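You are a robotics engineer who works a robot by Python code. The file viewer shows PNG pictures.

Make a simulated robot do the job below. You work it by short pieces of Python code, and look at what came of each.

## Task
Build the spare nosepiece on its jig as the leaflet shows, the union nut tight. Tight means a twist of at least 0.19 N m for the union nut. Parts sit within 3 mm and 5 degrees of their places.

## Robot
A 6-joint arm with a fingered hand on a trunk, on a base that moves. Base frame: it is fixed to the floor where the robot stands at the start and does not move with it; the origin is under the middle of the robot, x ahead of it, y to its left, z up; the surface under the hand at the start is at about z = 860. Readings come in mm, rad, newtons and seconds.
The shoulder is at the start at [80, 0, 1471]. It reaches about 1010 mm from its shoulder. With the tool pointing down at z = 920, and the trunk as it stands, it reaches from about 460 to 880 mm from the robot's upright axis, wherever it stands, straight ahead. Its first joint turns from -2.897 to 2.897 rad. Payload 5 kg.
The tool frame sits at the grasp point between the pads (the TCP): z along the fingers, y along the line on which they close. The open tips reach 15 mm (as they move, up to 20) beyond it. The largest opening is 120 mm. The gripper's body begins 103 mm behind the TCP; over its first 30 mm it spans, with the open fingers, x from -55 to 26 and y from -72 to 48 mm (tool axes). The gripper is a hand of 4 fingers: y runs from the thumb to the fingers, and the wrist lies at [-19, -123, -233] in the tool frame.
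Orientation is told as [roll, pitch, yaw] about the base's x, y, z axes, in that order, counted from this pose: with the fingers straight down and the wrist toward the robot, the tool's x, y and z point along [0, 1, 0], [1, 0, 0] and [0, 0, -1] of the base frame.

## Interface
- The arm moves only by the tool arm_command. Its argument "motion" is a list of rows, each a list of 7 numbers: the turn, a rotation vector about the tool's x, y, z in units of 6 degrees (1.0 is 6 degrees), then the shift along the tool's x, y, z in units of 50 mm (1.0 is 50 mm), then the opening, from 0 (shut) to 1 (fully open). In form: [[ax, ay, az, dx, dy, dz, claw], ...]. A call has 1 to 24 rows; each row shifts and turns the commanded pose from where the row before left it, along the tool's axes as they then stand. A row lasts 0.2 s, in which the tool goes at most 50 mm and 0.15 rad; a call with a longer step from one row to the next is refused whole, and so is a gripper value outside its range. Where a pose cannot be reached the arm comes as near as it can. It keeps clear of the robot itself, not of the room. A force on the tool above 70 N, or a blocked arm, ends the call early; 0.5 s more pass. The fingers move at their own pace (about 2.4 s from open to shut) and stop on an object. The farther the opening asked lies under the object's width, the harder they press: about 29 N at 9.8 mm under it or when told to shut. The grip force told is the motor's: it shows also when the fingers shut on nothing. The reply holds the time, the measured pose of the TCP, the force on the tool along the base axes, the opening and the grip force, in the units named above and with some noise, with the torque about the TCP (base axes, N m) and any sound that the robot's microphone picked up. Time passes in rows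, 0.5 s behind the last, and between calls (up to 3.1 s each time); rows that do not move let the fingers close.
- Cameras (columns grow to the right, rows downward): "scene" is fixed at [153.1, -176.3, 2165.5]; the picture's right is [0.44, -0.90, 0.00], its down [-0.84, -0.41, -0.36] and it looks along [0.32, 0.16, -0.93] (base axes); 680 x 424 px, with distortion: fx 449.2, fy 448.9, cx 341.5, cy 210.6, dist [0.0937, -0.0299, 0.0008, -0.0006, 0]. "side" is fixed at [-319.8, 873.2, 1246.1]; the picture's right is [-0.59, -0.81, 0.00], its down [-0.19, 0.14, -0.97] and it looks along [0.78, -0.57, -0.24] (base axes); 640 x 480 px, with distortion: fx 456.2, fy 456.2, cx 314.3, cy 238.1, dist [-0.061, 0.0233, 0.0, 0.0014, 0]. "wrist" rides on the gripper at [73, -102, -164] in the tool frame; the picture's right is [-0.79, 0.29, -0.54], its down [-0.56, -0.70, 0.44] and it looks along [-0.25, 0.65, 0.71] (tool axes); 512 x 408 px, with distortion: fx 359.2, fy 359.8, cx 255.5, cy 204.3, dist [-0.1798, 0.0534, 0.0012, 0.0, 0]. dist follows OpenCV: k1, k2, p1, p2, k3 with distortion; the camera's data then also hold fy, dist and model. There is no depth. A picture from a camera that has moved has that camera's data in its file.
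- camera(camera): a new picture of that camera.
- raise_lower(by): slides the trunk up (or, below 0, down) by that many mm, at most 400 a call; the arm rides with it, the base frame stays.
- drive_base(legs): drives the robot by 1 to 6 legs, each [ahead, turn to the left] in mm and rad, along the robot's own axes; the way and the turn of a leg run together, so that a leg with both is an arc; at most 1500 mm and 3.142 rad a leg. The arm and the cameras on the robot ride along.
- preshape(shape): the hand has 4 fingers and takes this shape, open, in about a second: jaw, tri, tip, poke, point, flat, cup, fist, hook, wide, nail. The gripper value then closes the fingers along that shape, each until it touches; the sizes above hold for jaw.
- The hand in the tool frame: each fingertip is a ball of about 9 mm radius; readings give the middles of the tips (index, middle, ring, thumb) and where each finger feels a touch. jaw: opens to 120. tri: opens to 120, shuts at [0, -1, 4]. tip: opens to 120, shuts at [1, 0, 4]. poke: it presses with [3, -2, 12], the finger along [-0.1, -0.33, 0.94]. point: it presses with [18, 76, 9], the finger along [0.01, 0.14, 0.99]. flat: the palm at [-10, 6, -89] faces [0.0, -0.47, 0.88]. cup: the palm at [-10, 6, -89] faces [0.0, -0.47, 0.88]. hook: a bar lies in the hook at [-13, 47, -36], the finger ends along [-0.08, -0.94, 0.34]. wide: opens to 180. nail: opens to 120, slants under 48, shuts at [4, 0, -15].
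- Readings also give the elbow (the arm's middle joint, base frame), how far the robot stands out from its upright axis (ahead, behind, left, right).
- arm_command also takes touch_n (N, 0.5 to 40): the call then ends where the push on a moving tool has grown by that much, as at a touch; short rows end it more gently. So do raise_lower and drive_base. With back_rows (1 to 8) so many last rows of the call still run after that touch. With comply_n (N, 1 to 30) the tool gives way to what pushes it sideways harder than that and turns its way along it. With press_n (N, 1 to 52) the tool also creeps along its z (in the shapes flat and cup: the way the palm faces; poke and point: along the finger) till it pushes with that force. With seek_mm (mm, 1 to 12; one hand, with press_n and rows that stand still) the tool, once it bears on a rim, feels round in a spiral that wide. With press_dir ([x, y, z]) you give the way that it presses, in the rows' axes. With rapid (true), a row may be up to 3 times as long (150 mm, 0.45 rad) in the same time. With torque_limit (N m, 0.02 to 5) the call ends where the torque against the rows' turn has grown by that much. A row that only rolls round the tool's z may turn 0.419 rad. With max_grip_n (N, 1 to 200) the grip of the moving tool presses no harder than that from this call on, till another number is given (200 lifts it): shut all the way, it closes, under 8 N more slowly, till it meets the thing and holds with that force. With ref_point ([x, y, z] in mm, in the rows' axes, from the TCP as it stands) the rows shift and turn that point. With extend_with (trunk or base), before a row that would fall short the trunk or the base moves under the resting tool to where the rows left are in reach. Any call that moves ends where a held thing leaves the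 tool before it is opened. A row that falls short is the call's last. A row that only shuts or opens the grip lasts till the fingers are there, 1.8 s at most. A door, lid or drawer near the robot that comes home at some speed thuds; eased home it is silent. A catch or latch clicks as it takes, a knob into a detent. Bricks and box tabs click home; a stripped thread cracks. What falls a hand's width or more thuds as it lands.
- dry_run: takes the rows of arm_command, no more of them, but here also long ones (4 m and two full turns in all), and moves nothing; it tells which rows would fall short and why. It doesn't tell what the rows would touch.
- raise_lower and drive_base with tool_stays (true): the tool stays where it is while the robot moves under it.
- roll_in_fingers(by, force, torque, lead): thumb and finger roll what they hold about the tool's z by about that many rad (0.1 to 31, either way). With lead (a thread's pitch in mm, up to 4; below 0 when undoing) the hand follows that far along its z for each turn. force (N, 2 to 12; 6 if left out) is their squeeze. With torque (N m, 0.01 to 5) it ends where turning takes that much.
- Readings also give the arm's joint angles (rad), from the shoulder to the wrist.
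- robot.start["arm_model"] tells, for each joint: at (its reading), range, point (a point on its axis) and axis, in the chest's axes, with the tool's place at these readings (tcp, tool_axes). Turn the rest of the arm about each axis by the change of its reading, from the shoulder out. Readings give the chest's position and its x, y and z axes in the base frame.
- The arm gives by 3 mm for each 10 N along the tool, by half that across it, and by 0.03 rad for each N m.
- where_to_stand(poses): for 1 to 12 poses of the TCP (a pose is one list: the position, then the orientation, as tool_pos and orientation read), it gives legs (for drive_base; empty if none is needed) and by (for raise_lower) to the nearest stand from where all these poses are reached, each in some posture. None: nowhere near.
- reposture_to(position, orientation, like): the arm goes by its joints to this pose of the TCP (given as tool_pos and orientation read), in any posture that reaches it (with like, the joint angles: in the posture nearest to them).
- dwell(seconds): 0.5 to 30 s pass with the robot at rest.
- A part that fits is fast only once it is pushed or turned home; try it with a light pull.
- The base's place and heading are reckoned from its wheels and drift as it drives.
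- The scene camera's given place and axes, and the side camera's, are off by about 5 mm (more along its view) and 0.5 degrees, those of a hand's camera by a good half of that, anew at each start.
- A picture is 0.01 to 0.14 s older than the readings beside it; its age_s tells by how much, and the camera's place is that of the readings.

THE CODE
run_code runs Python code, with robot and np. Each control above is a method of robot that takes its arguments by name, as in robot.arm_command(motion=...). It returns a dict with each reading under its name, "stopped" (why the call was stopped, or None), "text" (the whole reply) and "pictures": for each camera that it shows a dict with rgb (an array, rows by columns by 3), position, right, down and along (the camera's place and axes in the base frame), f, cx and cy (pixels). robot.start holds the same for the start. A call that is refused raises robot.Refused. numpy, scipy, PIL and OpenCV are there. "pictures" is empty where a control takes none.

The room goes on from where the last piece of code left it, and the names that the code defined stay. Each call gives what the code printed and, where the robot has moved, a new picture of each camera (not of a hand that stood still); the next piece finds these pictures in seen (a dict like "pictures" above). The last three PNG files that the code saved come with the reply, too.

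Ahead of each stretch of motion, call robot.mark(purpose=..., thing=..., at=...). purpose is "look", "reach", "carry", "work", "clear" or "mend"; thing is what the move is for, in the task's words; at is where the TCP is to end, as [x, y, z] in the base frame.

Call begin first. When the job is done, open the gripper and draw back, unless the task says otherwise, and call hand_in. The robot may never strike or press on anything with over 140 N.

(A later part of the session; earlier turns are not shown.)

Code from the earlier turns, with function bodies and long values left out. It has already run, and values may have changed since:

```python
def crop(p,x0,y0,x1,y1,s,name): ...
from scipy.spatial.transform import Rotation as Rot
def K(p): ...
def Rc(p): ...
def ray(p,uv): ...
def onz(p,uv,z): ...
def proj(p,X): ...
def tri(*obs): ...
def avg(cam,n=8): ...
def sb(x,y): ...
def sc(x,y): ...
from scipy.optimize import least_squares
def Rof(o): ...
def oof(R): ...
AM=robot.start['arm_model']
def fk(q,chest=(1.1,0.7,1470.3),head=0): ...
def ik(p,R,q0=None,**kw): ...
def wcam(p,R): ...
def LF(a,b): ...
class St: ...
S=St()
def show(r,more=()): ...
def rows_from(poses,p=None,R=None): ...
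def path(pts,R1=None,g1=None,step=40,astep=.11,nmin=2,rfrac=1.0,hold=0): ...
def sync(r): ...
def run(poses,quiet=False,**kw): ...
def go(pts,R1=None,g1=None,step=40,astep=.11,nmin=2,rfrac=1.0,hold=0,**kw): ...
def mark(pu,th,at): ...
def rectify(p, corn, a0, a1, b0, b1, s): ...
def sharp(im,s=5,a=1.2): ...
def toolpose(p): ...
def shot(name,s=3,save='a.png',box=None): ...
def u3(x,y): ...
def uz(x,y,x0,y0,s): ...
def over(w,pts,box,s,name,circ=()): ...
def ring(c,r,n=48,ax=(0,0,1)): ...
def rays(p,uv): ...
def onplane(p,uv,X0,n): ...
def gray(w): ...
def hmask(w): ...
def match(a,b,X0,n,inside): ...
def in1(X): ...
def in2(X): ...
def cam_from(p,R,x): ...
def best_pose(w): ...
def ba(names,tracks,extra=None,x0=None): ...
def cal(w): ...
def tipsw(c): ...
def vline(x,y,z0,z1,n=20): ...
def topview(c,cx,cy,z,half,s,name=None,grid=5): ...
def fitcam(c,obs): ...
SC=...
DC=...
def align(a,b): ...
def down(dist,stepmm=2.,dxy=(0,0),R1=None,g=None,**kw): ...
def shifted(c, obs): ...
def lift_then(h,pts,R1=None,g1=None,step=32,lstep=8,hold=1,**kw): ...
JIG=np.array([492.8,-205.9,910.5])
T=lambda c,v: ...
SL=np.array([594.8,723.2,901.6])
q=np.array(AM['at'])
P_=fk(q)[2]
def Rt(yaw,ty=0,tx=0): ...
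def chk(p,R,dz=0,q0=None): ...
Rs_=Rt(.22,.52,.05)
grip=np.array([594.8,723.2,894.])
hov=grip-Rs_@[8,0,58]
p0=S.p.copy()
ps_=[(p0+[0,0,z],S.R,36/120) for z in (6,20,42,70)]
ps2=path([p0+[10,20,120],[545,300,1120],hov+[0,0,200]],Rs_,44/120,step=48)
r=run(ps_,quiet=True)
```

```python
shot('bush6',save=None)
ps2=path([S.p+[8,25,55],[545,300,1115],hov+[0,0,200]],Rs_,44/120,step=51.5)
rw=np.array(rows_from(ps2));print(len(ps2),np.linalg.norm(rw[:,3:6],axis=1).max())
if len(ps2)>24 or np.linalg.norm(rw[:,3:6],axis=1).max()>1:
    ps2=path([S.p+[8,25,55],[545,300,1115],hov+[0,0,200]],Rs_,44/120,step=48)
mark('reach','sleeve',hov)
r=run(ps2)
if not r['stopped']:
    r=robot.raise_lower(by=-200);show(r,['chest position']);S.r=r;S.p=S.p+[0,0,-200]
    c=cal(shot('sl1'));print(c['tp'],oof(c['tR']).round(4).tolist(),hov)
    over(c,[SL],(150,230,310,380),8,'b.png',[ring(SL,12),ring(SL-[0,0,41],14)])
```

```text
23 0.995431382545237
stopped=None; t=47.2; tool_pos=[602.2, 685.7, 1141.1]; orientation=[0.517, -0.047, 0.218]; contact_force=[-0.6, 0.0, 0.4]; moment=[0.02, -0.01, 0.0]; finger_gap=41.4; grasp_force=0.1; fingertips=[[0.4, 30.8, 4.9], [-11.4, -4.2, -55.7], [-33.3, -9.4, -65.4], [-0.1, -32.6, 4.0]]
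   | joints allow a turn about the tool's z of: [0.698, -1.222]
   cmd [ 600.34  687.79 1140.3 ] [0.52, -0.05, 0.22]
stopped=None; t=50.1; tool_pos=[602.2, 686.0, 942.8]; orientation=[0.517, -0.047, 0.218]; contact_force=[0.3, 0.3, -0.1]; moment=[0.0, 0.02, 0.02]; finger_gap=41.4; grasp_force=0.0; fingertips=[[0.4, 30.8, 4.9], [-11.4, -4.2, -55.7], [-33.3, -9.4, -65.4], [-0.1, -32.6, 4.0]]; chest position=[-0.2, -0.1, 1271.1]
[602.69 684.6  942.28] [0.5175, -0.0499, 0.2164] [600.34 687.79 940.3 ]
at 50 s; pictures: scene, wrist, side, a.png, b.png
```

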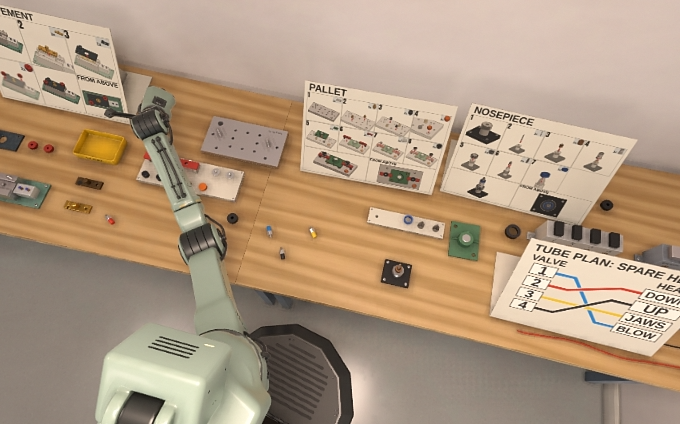

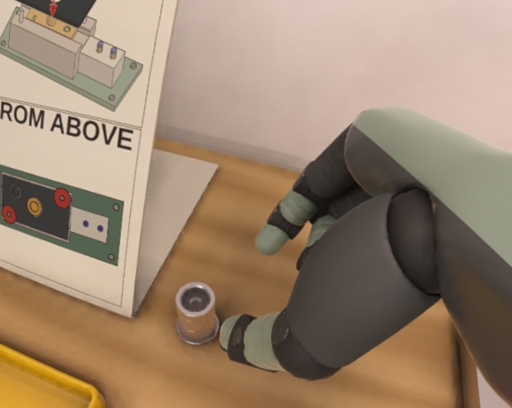

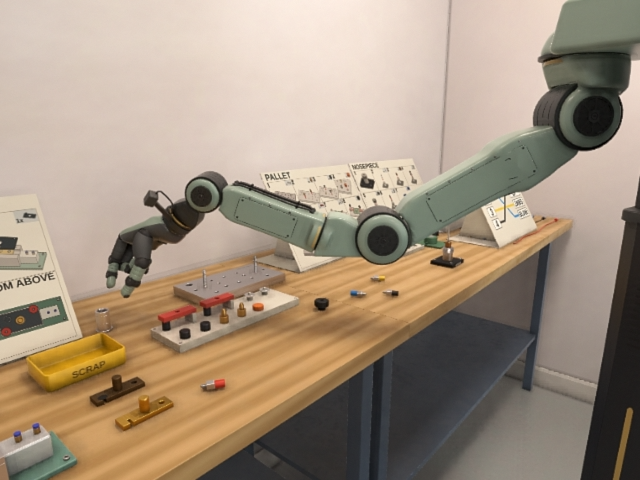

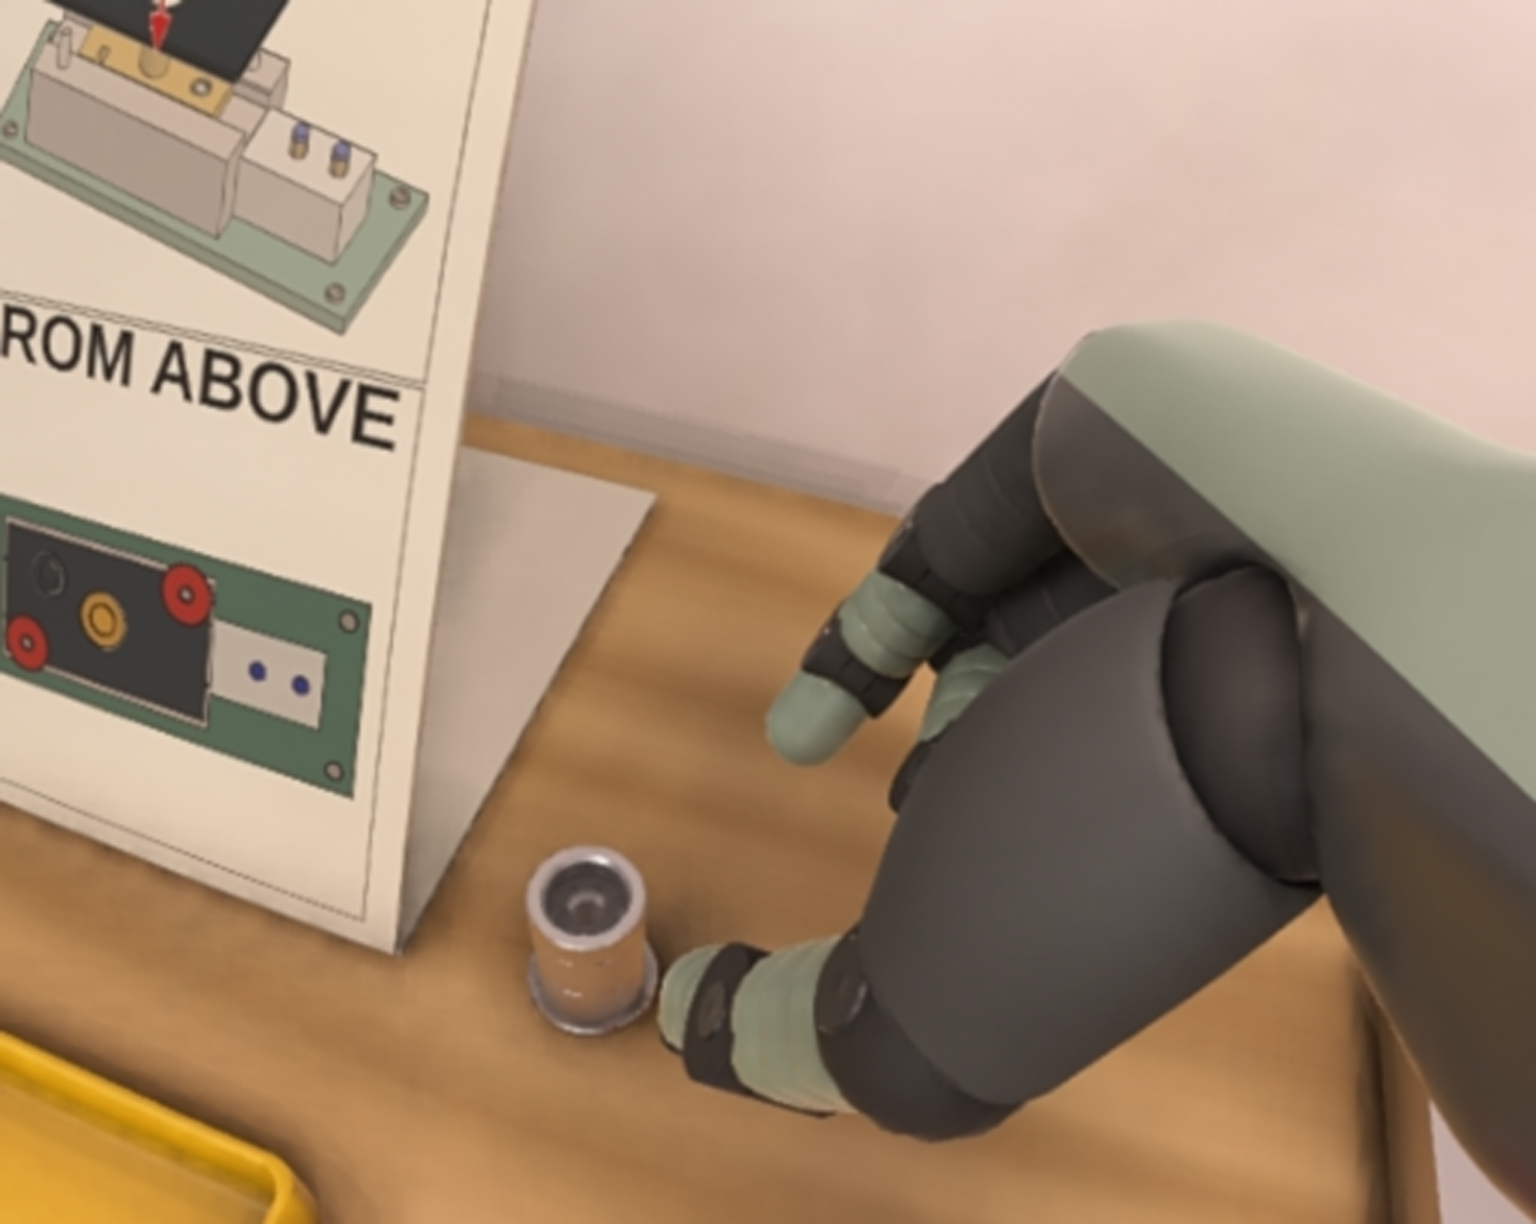

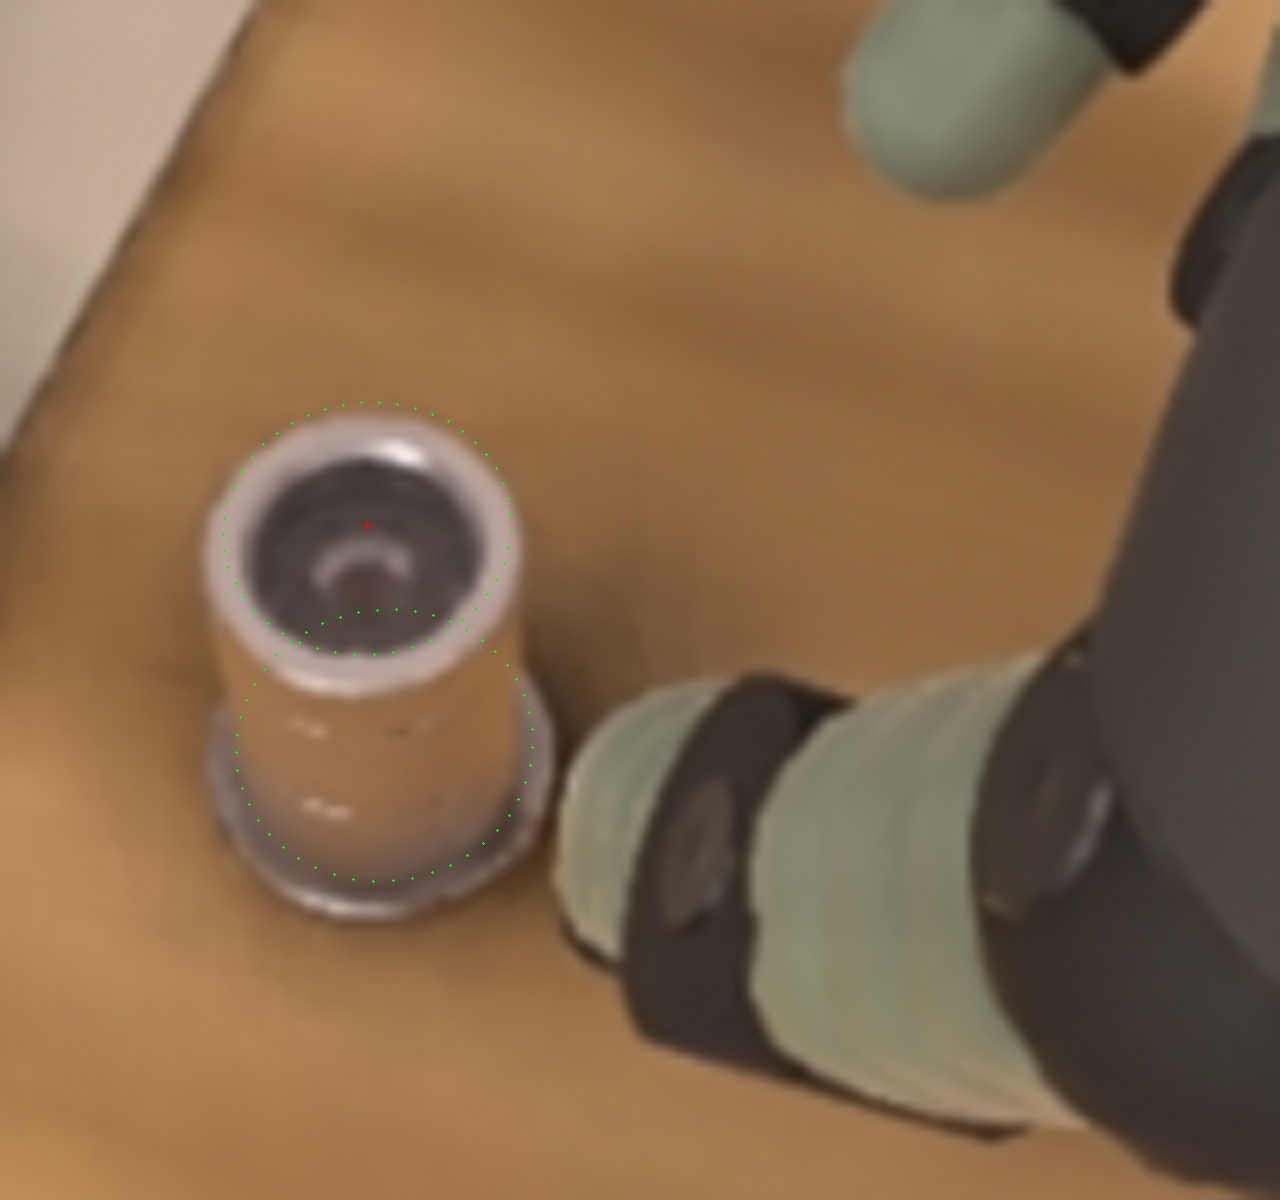

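```python
def fitcirc(c,pts,z,box):
    X=np.array([onz(c,uz(x,y,*box),z) for x,y in pts])[:,:2]
    s=least_squares(lambda v:np.linalg.norm(X-v[:2],axis=1)-v[2],np.r_[X.mean(0),10]);return s.x,np.abs(s.fun).max().round(2)
box=(150,230,8)
topo=[(204,555),(522,550),(365,413),(360,697),(250,455),(480,455),(250,655),(477,655)]
topi=[(245,557),(486,553),(365,458),(365,655)]
bot=[(207,770),(555,755),(370,923),(250,875),(505,872)]
for z in (898,900,902): print(z,fitcirc(c,topo,z,box),fitcirc(c,topi,z,box))
for z in (860,862): print(z,fitcirc(c,bot,z,box))
print(*tri((c,uz(363,553,*box)),(DC|{'rgb':None},uz(410,241,0,250,4)),(SC,uz(710,290,0,60,5))))
for z in (890,892,894): print(z,fitcirc(c,[(313,585),(412,578),(362,538),(330,550),(398,548)],z,box))
```

```text
898 (array([594.26, 723.32,  13.52]), np.float64(0.26)) (array([594.01, 722.96,   9.77]), np.float64(0.37))
900 (array([593.38, 722.61,  13.39]), np.float64(0.26)) (array([593.14, 722.25,   9.68]), np.float64(0.37))
902 (array([592.51, 721.9 ,  13.27]), np.float64(0.26)) (array([592.27, 721.55,   9.59]), np.float64(0.36))
860 (array([593.39, 722.64,  16.41]), np.float64(0.1))
862 (array([592.65, 722.04,  16.28]), np.float64(0.1))
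[593.77 722.81 901.61] [1.41, 0.19, 1.3]
890 (array([595.21, 724.47,   4.3 ]), np.float64(0.09))
892 (array([594.36, 723.78,   4.26]), np.float64(0.09))
894 (array([593.51, 723.08,   4.23]), np.float64(0.09))
at 50 s; pictures: none, as the robot has not moved
```

```python
SL=np.array([593.4,722.6,900.])
tgt=SL-[0,0,12]-Rs_@[1,-1,4]
p=S.p+(tgt-c['tp']);mark('reach','sleeve',tgt)
go([p],None,44/120,step=18,hold=1)
c=cal(shot('sl2',save=None));print(c['tp'],tgt,oof(c['tR']).round(4).tolist())
over(c,tipsw(c)+[SL,SL-[0,0,12]],(180,210,340,370),8,'a.png',[ring(SL,13.3),ring(SL-[0,0,40],16.3)])
```

```text
stopped=None; t=51.7; tool_pos=[594.2, 720.8, 890.9]; orientation=[0.515, -0.047, 0.218]; contact_force=[1.3, 0.0, 0.1]; moment=[0.02, 0.0, -0.01]; finger_gap=41.4; grasp_force=0.0; fingertips=[[0.4, 30.8, 4.9], [-11.4, -4.2, -55.7], [-33.3, -9.4, -65.4], [-0.1, -32.6, 4.0]]
   | joints allow a turn about the tool's z of: [0.349, -0.873]
   cmd [592.51 723.19 889.04] [0.52, -0.05, 0.22]
[595.19 719.26 890.31] [594.85 720.   891.02] [0.5169, -0.0493, 0.2144]
at 52 s; pictures: scene, wrist, side, a.png
```

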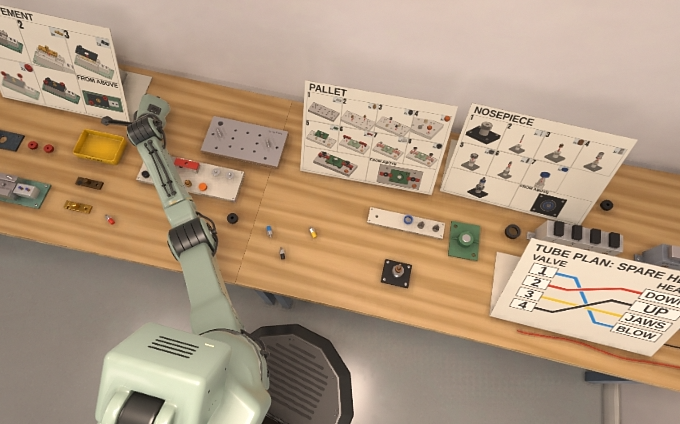

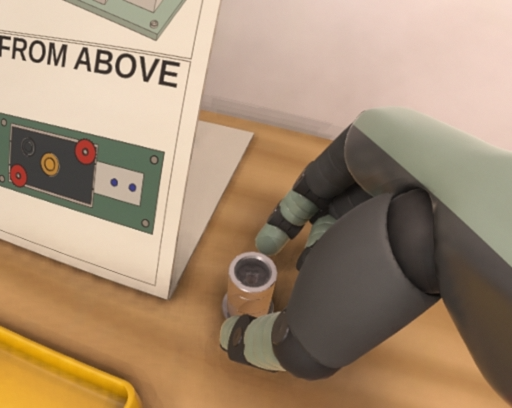

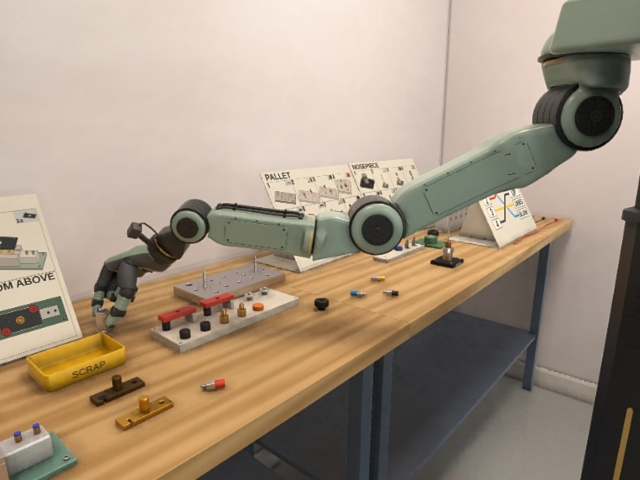

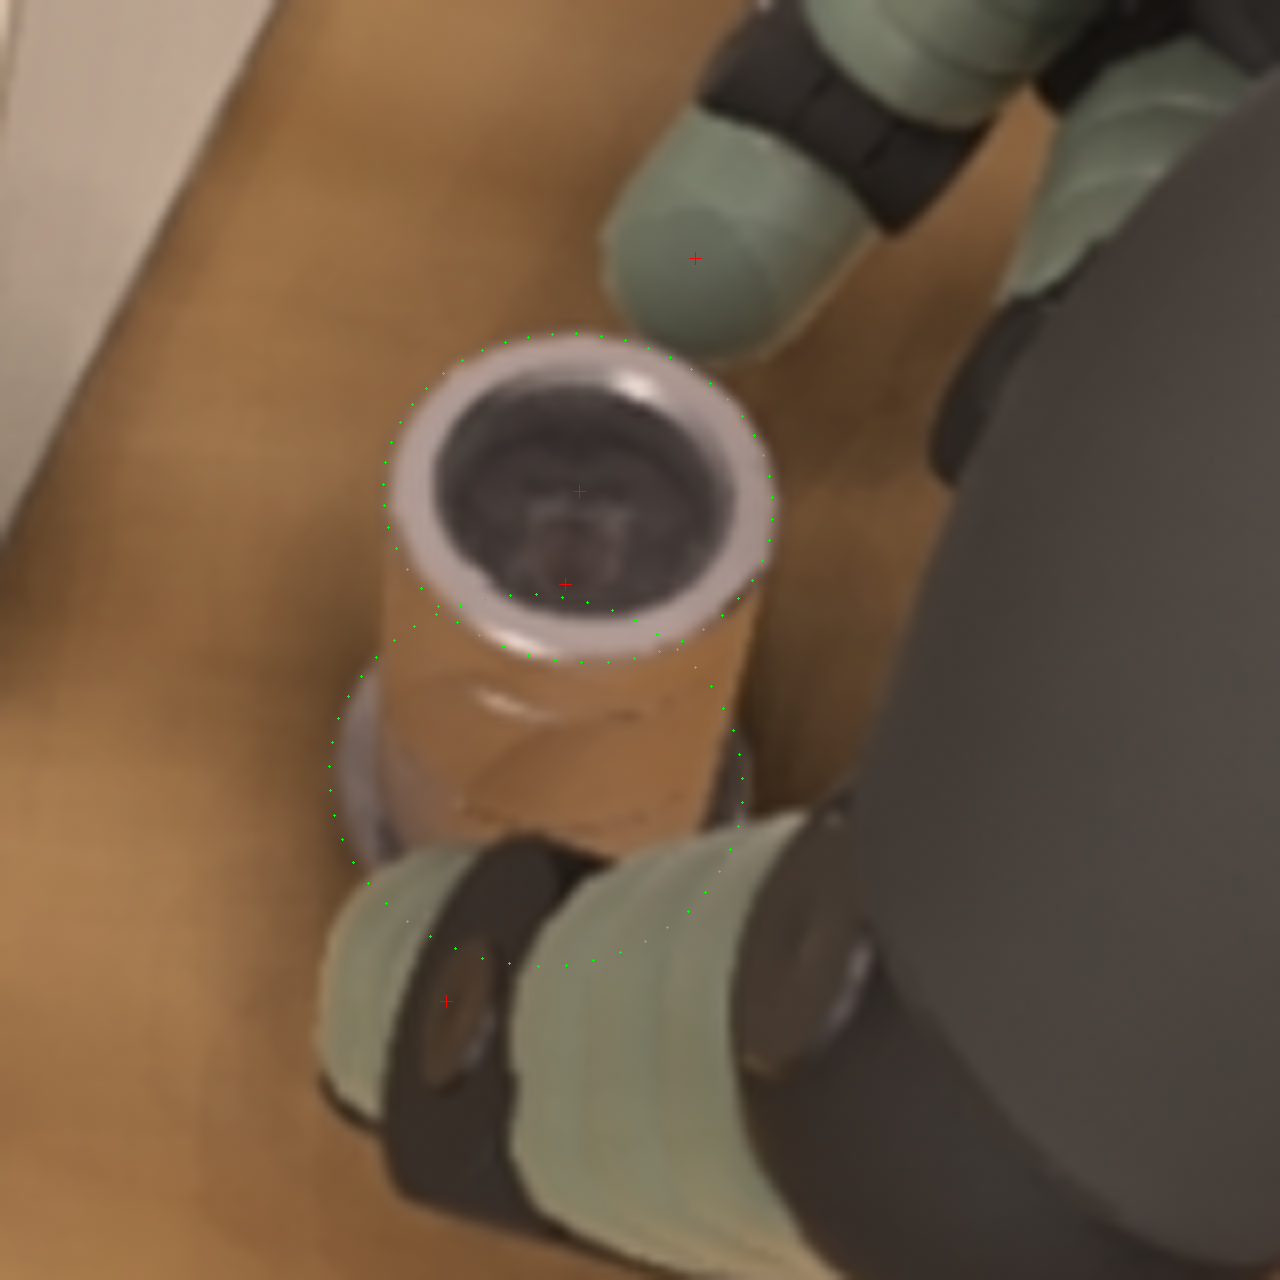

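```python
p=S.p.copy();mark('reach','sleeve',c['tp'])
r=run([(p,S.R,32/120),(p,S.R,0),(p,S.R,0),(p,S.R,0)],max_grip_n=14)
c=cal(shot('sl3',save=None));print(c['tp'],oof(c['tR']).round(4).tolist())
over(c,tipsw(c)+[SL,SL-[0,0,12]],(180,210,340,370),8,'a.png',[ring(SL,13.3),ring(SL-[0,0,40],16.3)])
```

```text
stopped=None; t=54.0; tool_pos=[594.1, 720.9, 890.7]; orientation=[0.515, -0.047, 0.218]; contact_force=[1.0, 0.2, -0.2]; moment=[0.03, -0.02, -0.02]; finger_gap=18.9; grasp_force=14.0; fingertips=[[2.3, 18.5, 4.5], [-11.0, -4.7, -66.1], [-32.5, -7.5, -74.2], [0.0, -21.6, 3.7]]
   | mean force: [-0.01, 0.02, 0.03]
   | touch: [[1.1, 12.1, 5.1], -, -, [1.8, -13.2, 3.7]]
   | joints allow a turn about the tool's z of: [0.349, -0.873]
   cmd [592.51 723.19 889.04] [0.52, -0.05, 0.22]
[595.16 719.44 890.08] [0.5169, -0.049, 0.2143]
at 54 s; pictures: scene, wrist, side, a.png
```

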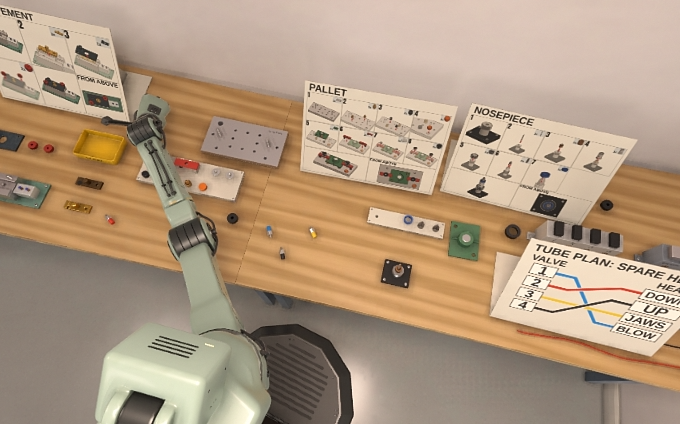

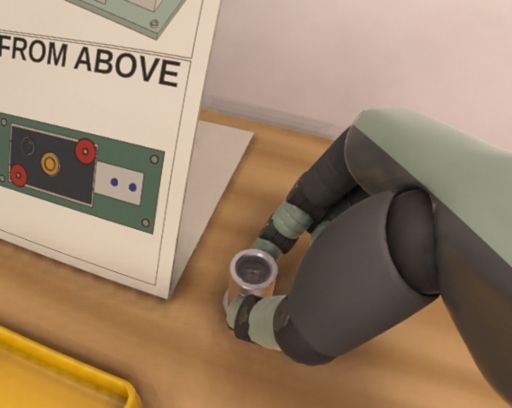

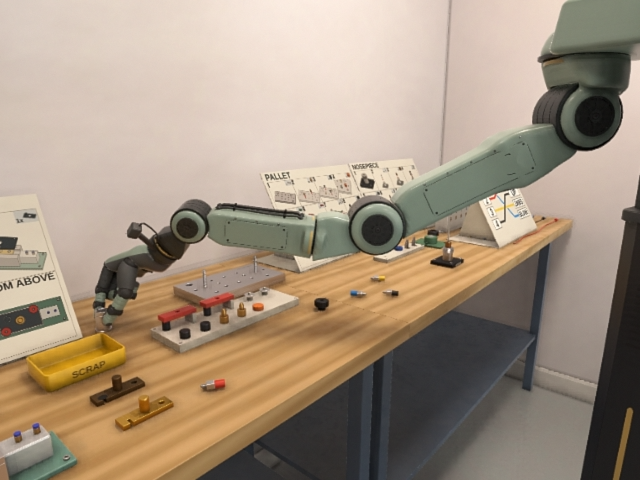

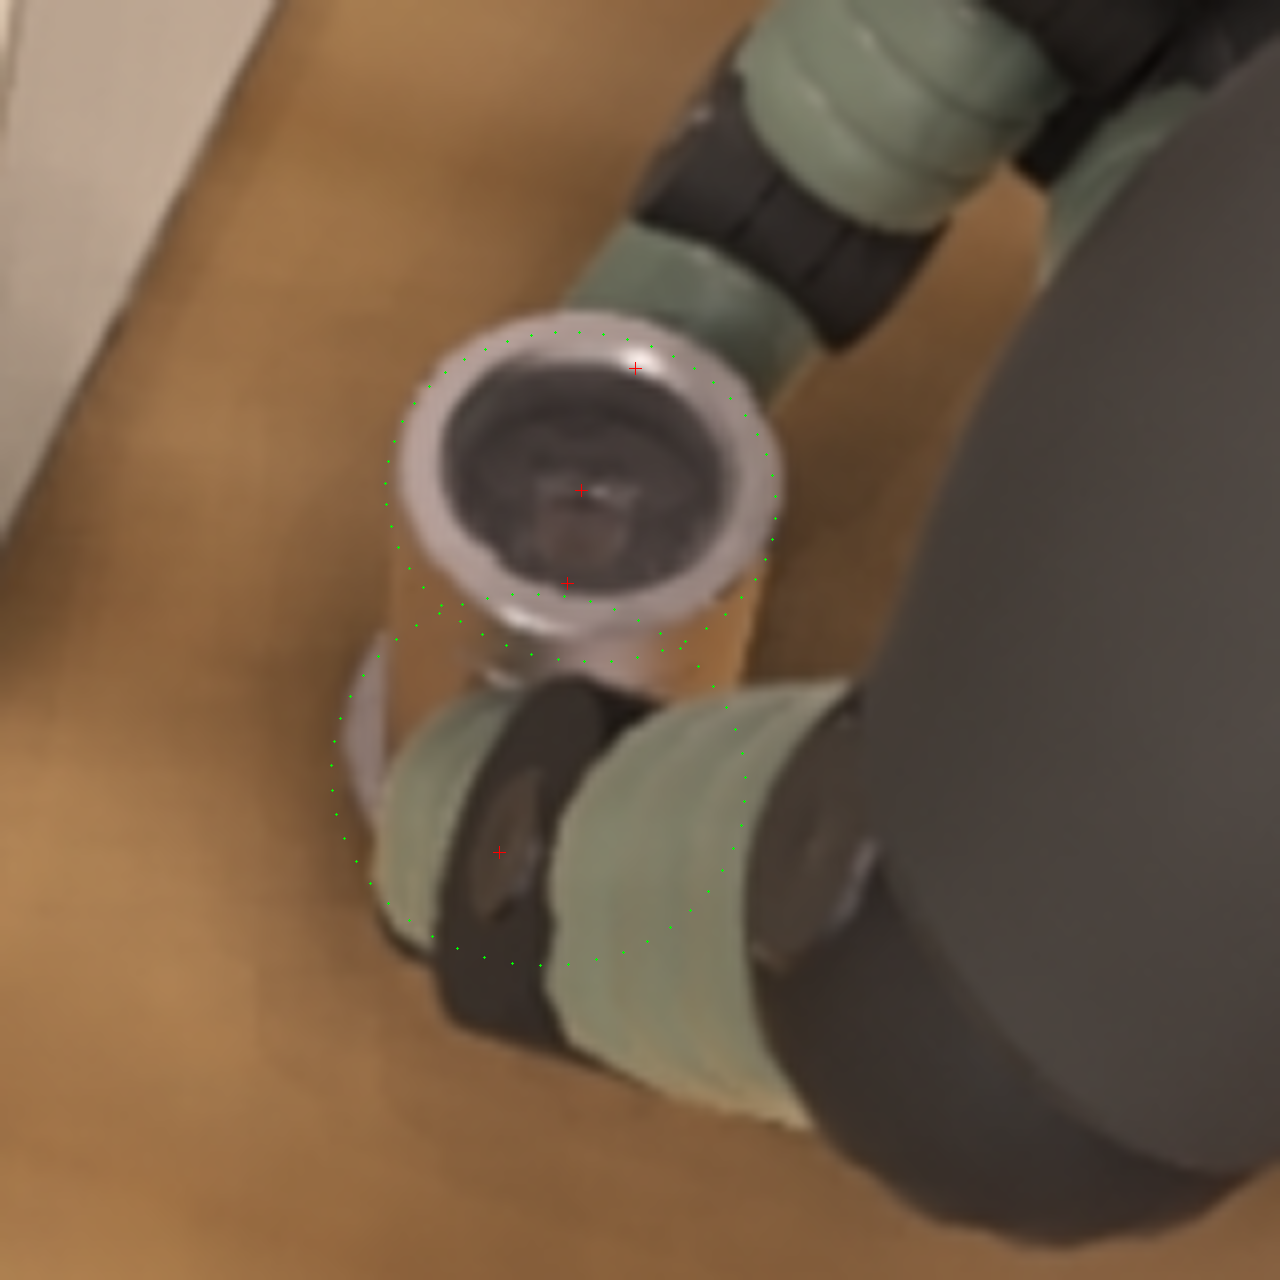

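```python
box=(180,210,8)
v,e=fitcirc(c,[(397,460),(786,485),(590,308),(590,640),(450,365),(735,380),(455,585),(730,595)],900,box);print(v,e)
st=c['tR'].T@(np.array([v[0],v[1],900])-c['tp']);sax=c['tR'].T@[0,0,-1];print(st,sax)
for dz in (-160,-140,-120):
  for yaw in (-1.2,-.9,-.6):
    print('jig',dz,yaw,chk((493,-206,1015),Rt(yaw,.52,.05),dz)); 
  for yaw in (-.8,-1.,-1.2):
    print('   nut',yaw,chk((762.5,-466,877),Rt(yaw,0,.04),dz))
print('tube corner',*tri((SC,(531,238)),(DC,(466,167))))
```

```text
[595.24 722.79  13.27] 0.52
[ 7.71  1.28 -6.97] [-0.49 -0.05  0.87]
jig -160 -1.2 q=[ 0.5   0.13  0.    2.56 -0.11 -1.85  0.79] e=0.000 elbow=[161. -43. 912.] wrist=[ 321. -131. 1201.]
jig -160 -0.9 q=[ 0.69  0.16  0.    2.51  0.27 -1.85  0.56] e=0.000 elbow=[162. -66. 915.] wrist=[ 307. -185. 1201.]
jig -160 -0.6 q=[ 0.81  0.23  0.    2.4   0.58 -1.89  0.36] e=0.000 elbow=[172. -96. 923.] wrist=[ 309. -241. 1201.]
   nut -0.8 q=[ 0.59  0.94  0.    0.76 -0.15 -1.03  0.24] e=0.000 elbow=[ 372. -194. 1100.] wrist=[ 656. -385. 1105.]
   nut -1.0 q=[ 0.55  0.96  0.    0.72 -0.32 -1.06  0.52] e=0.000 elbow=[ 384. -186. 1108.] wrist=[ 675. -365. 1105.]
   nut -1.2 q=[ 0.52  1.02  0.    0.59 -0.47 -1.09  0.79] e=0.000 elbow=[ 400. -181. 1130.] wrist=[ 696. -350. 1105.]
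jig -140 -1.2 q=[ 0.5   0.07  0.    2.54 -0.11 -1.77  0.8 ] e=0.000 elbow=[141. -32. 927.] wrist=[ 321. -131. 1201.]
jig -140 -0.9 q=[ 0.69  0.11  0.    2.49  0.26 -1.78  0.54] e=0.000 elbow=[146. -52. 930.] wrist=[ 307. -185. 1201.]
jig -140 -0.6 q=[ 0.81  0.19  0.    2.38  0.57 -1.84  0.32] e=0.000 elbow=[159. -82. 938.] wrist=[ 309. -241. 1201.]
   nut -0.8 q=[ 0.59  0.94  0.    0.7  -0.16 -0.97  0.25] e=0.000 elbow=[ 373. -195. 1120.] wrist=[ 656. -385. 1105.]
   nut -1.0 q=[ 0.55  0.96  0.    0.65 -0.33 -1.    0.54] e=0.000 elbow=[ 384. -186. 1130.] wrist=[ 675. -365. 1105.]
   nut -1.2 q=[ 0.52  1.04  0.    0.5  -0.49 -1.02  0.83] e=0.000 elbow=[ 403. -183. 1157.] wrist=[ 696. -350. 1105.]
jig -120 -1.2 q=[ 0.5   0.02  0.    2.51 -0.11 -1.69  0.81] e=0.000 elbow=[123. -22. 944.] wrist=[ 321. -131. 1201.]
jig -120 -0.9 q=[ 0.69  0.06  0.    2.46  0.26 -1.7   0.52] e=0.000 elbow=[130. -40. 946.] wrist=[ 307. -185. 1201.]
jig -120 -0.6 q=[ 0.81  0.14  0.    2.35  0.56 -1.78  0.28] e=0.000 elbow=[147. -70. 953.] wrist=[ 309. -241. 1201.]
   nut -0.8 q=[ 0.59  0.95  0.    0.63 -0.17 -0.9   0.27] e=0.000 elbow=[ 374. -196. 1143.] wrist=[ 656. -385. 1105.]
   nut -1.0 q=[ 0.55  0.98  0.    0.56 -0.35 -0.93  0.57] e=0.000 elbow=[ 387. -188. 1155.] wrist=[ 675. -365. 1105.]
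   nut -1.2 q=[ 0.52  1.09  0.    0.33 -0.52 -0.92  0.9 ] e=0.000 elbow=[ 410. -187. 1195.] wrist=[ 696. -350. 1105.]
tube corner [ 640.28 -458.73 1123.95] [6.79, 6.79]
at 54 s; pictures: none, as the robot has not moved
```

```python
mark('carry','sleeve',[497,-210,941])
r=robot.raise_lower(by=70);show(r,['chest position']);S.r=r;S.p=S.p+[0,0,70]
off=np.array(r['tool_pos'])-S.p;print('off',off)
Rj=Rt(-.7,.52,.05)
tg=np.array([JIG[0],JIG[1],1024])-Rj@st
if not r['stopped'] and r['grasp_force']>5:
    ps2=path([S.p+[-10,-70,70],[545,250,1040],tg+[5,60,12],tg-[1.5,-2,1.5]],Rj,step=46)
    print(len(ps2),np.linalg.norm(np.array(rows_from(ps2))[:,3:6],axis=1).max())
    if len(ps2)>24:
        ps2=path([S.p+[-10,-70,70],[545,250,1040],tg+[5,60,12],tg-[1.5,-2,1.5]],Rj,step=51)
        print(len(ps2),np.linalg.norm(np.array(rows_from(ps2))[:,3:6],axis=1).max())
    d=robot.dry_run(motion=rows_from(ps2[:24]))['text'];print(d)
    if d.startswith('every row'):
        r=run(ps2)
        c=cal(shot('sl4'));print(c['tp'],tg,oof(c['tR']).round(4).tolist())
        over(c,[JIG,T(c,st)],(180,210,340,400),7,'b.png',[ring(JIG,16),ring(T(c,st),13.3,ax=c['tR']@sax),ring(T(c,st+40*sax),16.3,ax=c['tR']@sax)])
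        D=avg('side',16);DC['rgb']=D['rgb'];over(DC,[JIG,T(c,st),T(c,st+40*sax)],(425,190,475,275),12,'c.png',[vline(JIG[0],JIG[1],JIG[2],JIG[2]+115,24)])
```

```text
stopped=None; t=55.5; tool_pos=[596.0, 721.5, 960.1]; orientation=[0.517, -0.047, 0.218]; contact_force=[0.1, 0.1, -0.9]; moment=[0.0, 0.02, 0.0]; finger_gap=18.9; grasp_force=13.6; fingertips=[[2.3, 18.5, 4.5], [-10.5, -2.6, -69.2], [-32.7, -6.6, -76.9], [0.0, -21.6, 3.7]]; chest position=[0.8, 1.0, 1340.2]
   | touch: [[0.9, 11.4, 5.4], -, -, [2.0, -12.9, 4.3]]
off [ 3.49 -1.69  1.06]
26 0.910836043087325
24 0.9851096978299786
would fall short: row 16, 17 (row 16: joint 3 at its end (1 is at the shoulder); short by 13.0 mm and 0.017 rad; another posture of the arm reaches the last pose; with extend_with the robot looks for a place from which the rows are in reach)
fingertips at the last pose, as now bent (base frame): [[507.0, -217.0, 1012.0], [458.0, -238.0, 1069.0], [441.0, -254.0, 1065.0], [476.0, -194.0, 1011.0]]
at 55 s; pictures: scene, wrist, side
```

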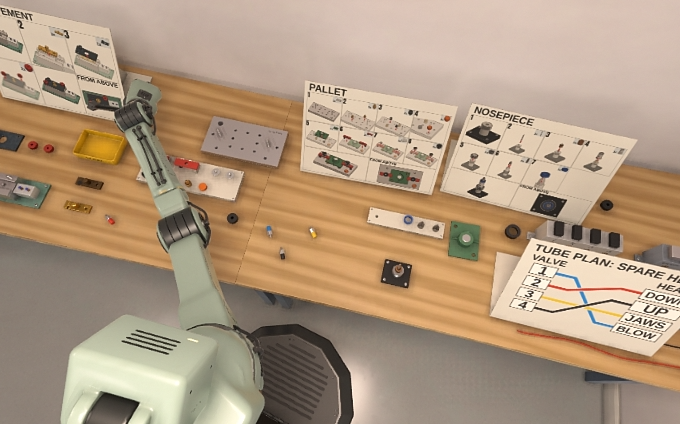

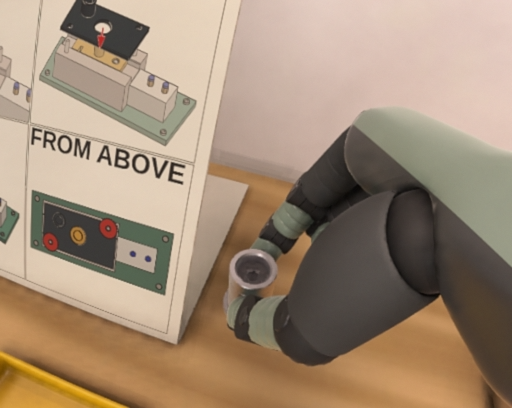

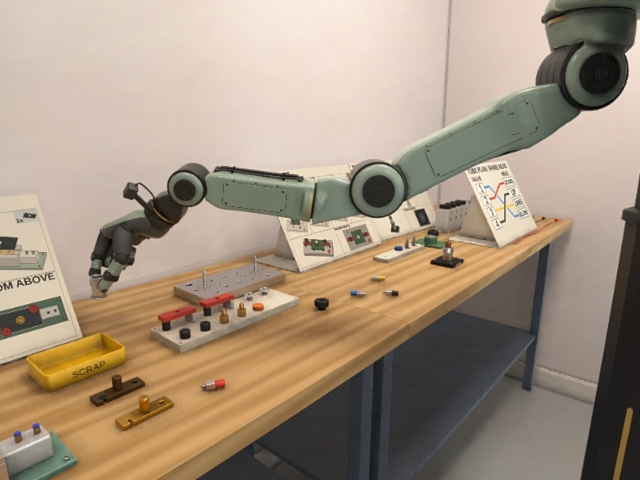

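```python
ps2=path([S.p+[-5,-80,55],[600,200,1015],[575,-70,1020],tg-[1.5,-2,1.5]],Rj,step=51)
mx=np.linalg.norm(np.array(rows_from(ps2))[:,3:6],axis=1).max();print(len(ps2),mx)
d=robot.dry_run(motion=rows_from(ps2[:24]))['text'];print(d)
if d.startswith('every row') and mx<1:
    r=run(ps2)
    c=cal(shot('sl4'));print(c['tp'],tg,oof(c['tR']).round(4).tolist())
    over(c,[JIG,T(c,st)],(180,210,340,400),7,'b.png',[ring(JIG,16),ring(T(c,st),13.3,ax=c['tR']@sax),ring(T(c,st+40*sax),16.3,ax=c['tR']@sax)])
    D=avg('side',16);DC['rgb']=D['rgb'];over(DC,[JIG,T(c,st),T(c,st+40*sax)],(425,190,475,275),12,'c.png',[vline(JIG[0],JIG[1],JIG[2],JIG[2]+115,24)])
```

```text
24 0.9916488594544752
every row is in reach
fingertips at the last pose, as now bent (base frame): [[507.0, -217.0, 1012.0], [458.0, -238.0, 1069.0], [441.0, -254.0, 1064.0], [476.0, -194.0, 1011.0]]
stopped=None; t=60.7; tool_pos=[489.4, -208.8, 1014.3]; orientation=[0.517, -0.049, -0.699]; contact_force=[-1.1, -0.7, -0.9]; moment=[0.03, 0.01, -0.04]; finger_gap=18.9; grasp_force=13.9; fingertips=[[2.3, 18.5, 4.5], [-10.5, -2.6, -69.2], [-33.3, -5.8, -78.2], [1.0, -20.4, 2.8]]
   | touch: [[1.7, 12.2, 4.7], -, -, [0.5, -13.1, 3.9]]
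   | joints allow a turn about the tool's z of: [0.349, -1.571]
   cmd [ 488.62 -205.86 1012.57] [0.52, -0.05, -0.7]
[ 489.11 -208.87 1015.45] [ 490.12 -207.86 1014.07] [0.5177, -0.0495, -0.7002]
at 61 s; pictures: scene, wrist, side, a.png, b.png, c.png
```

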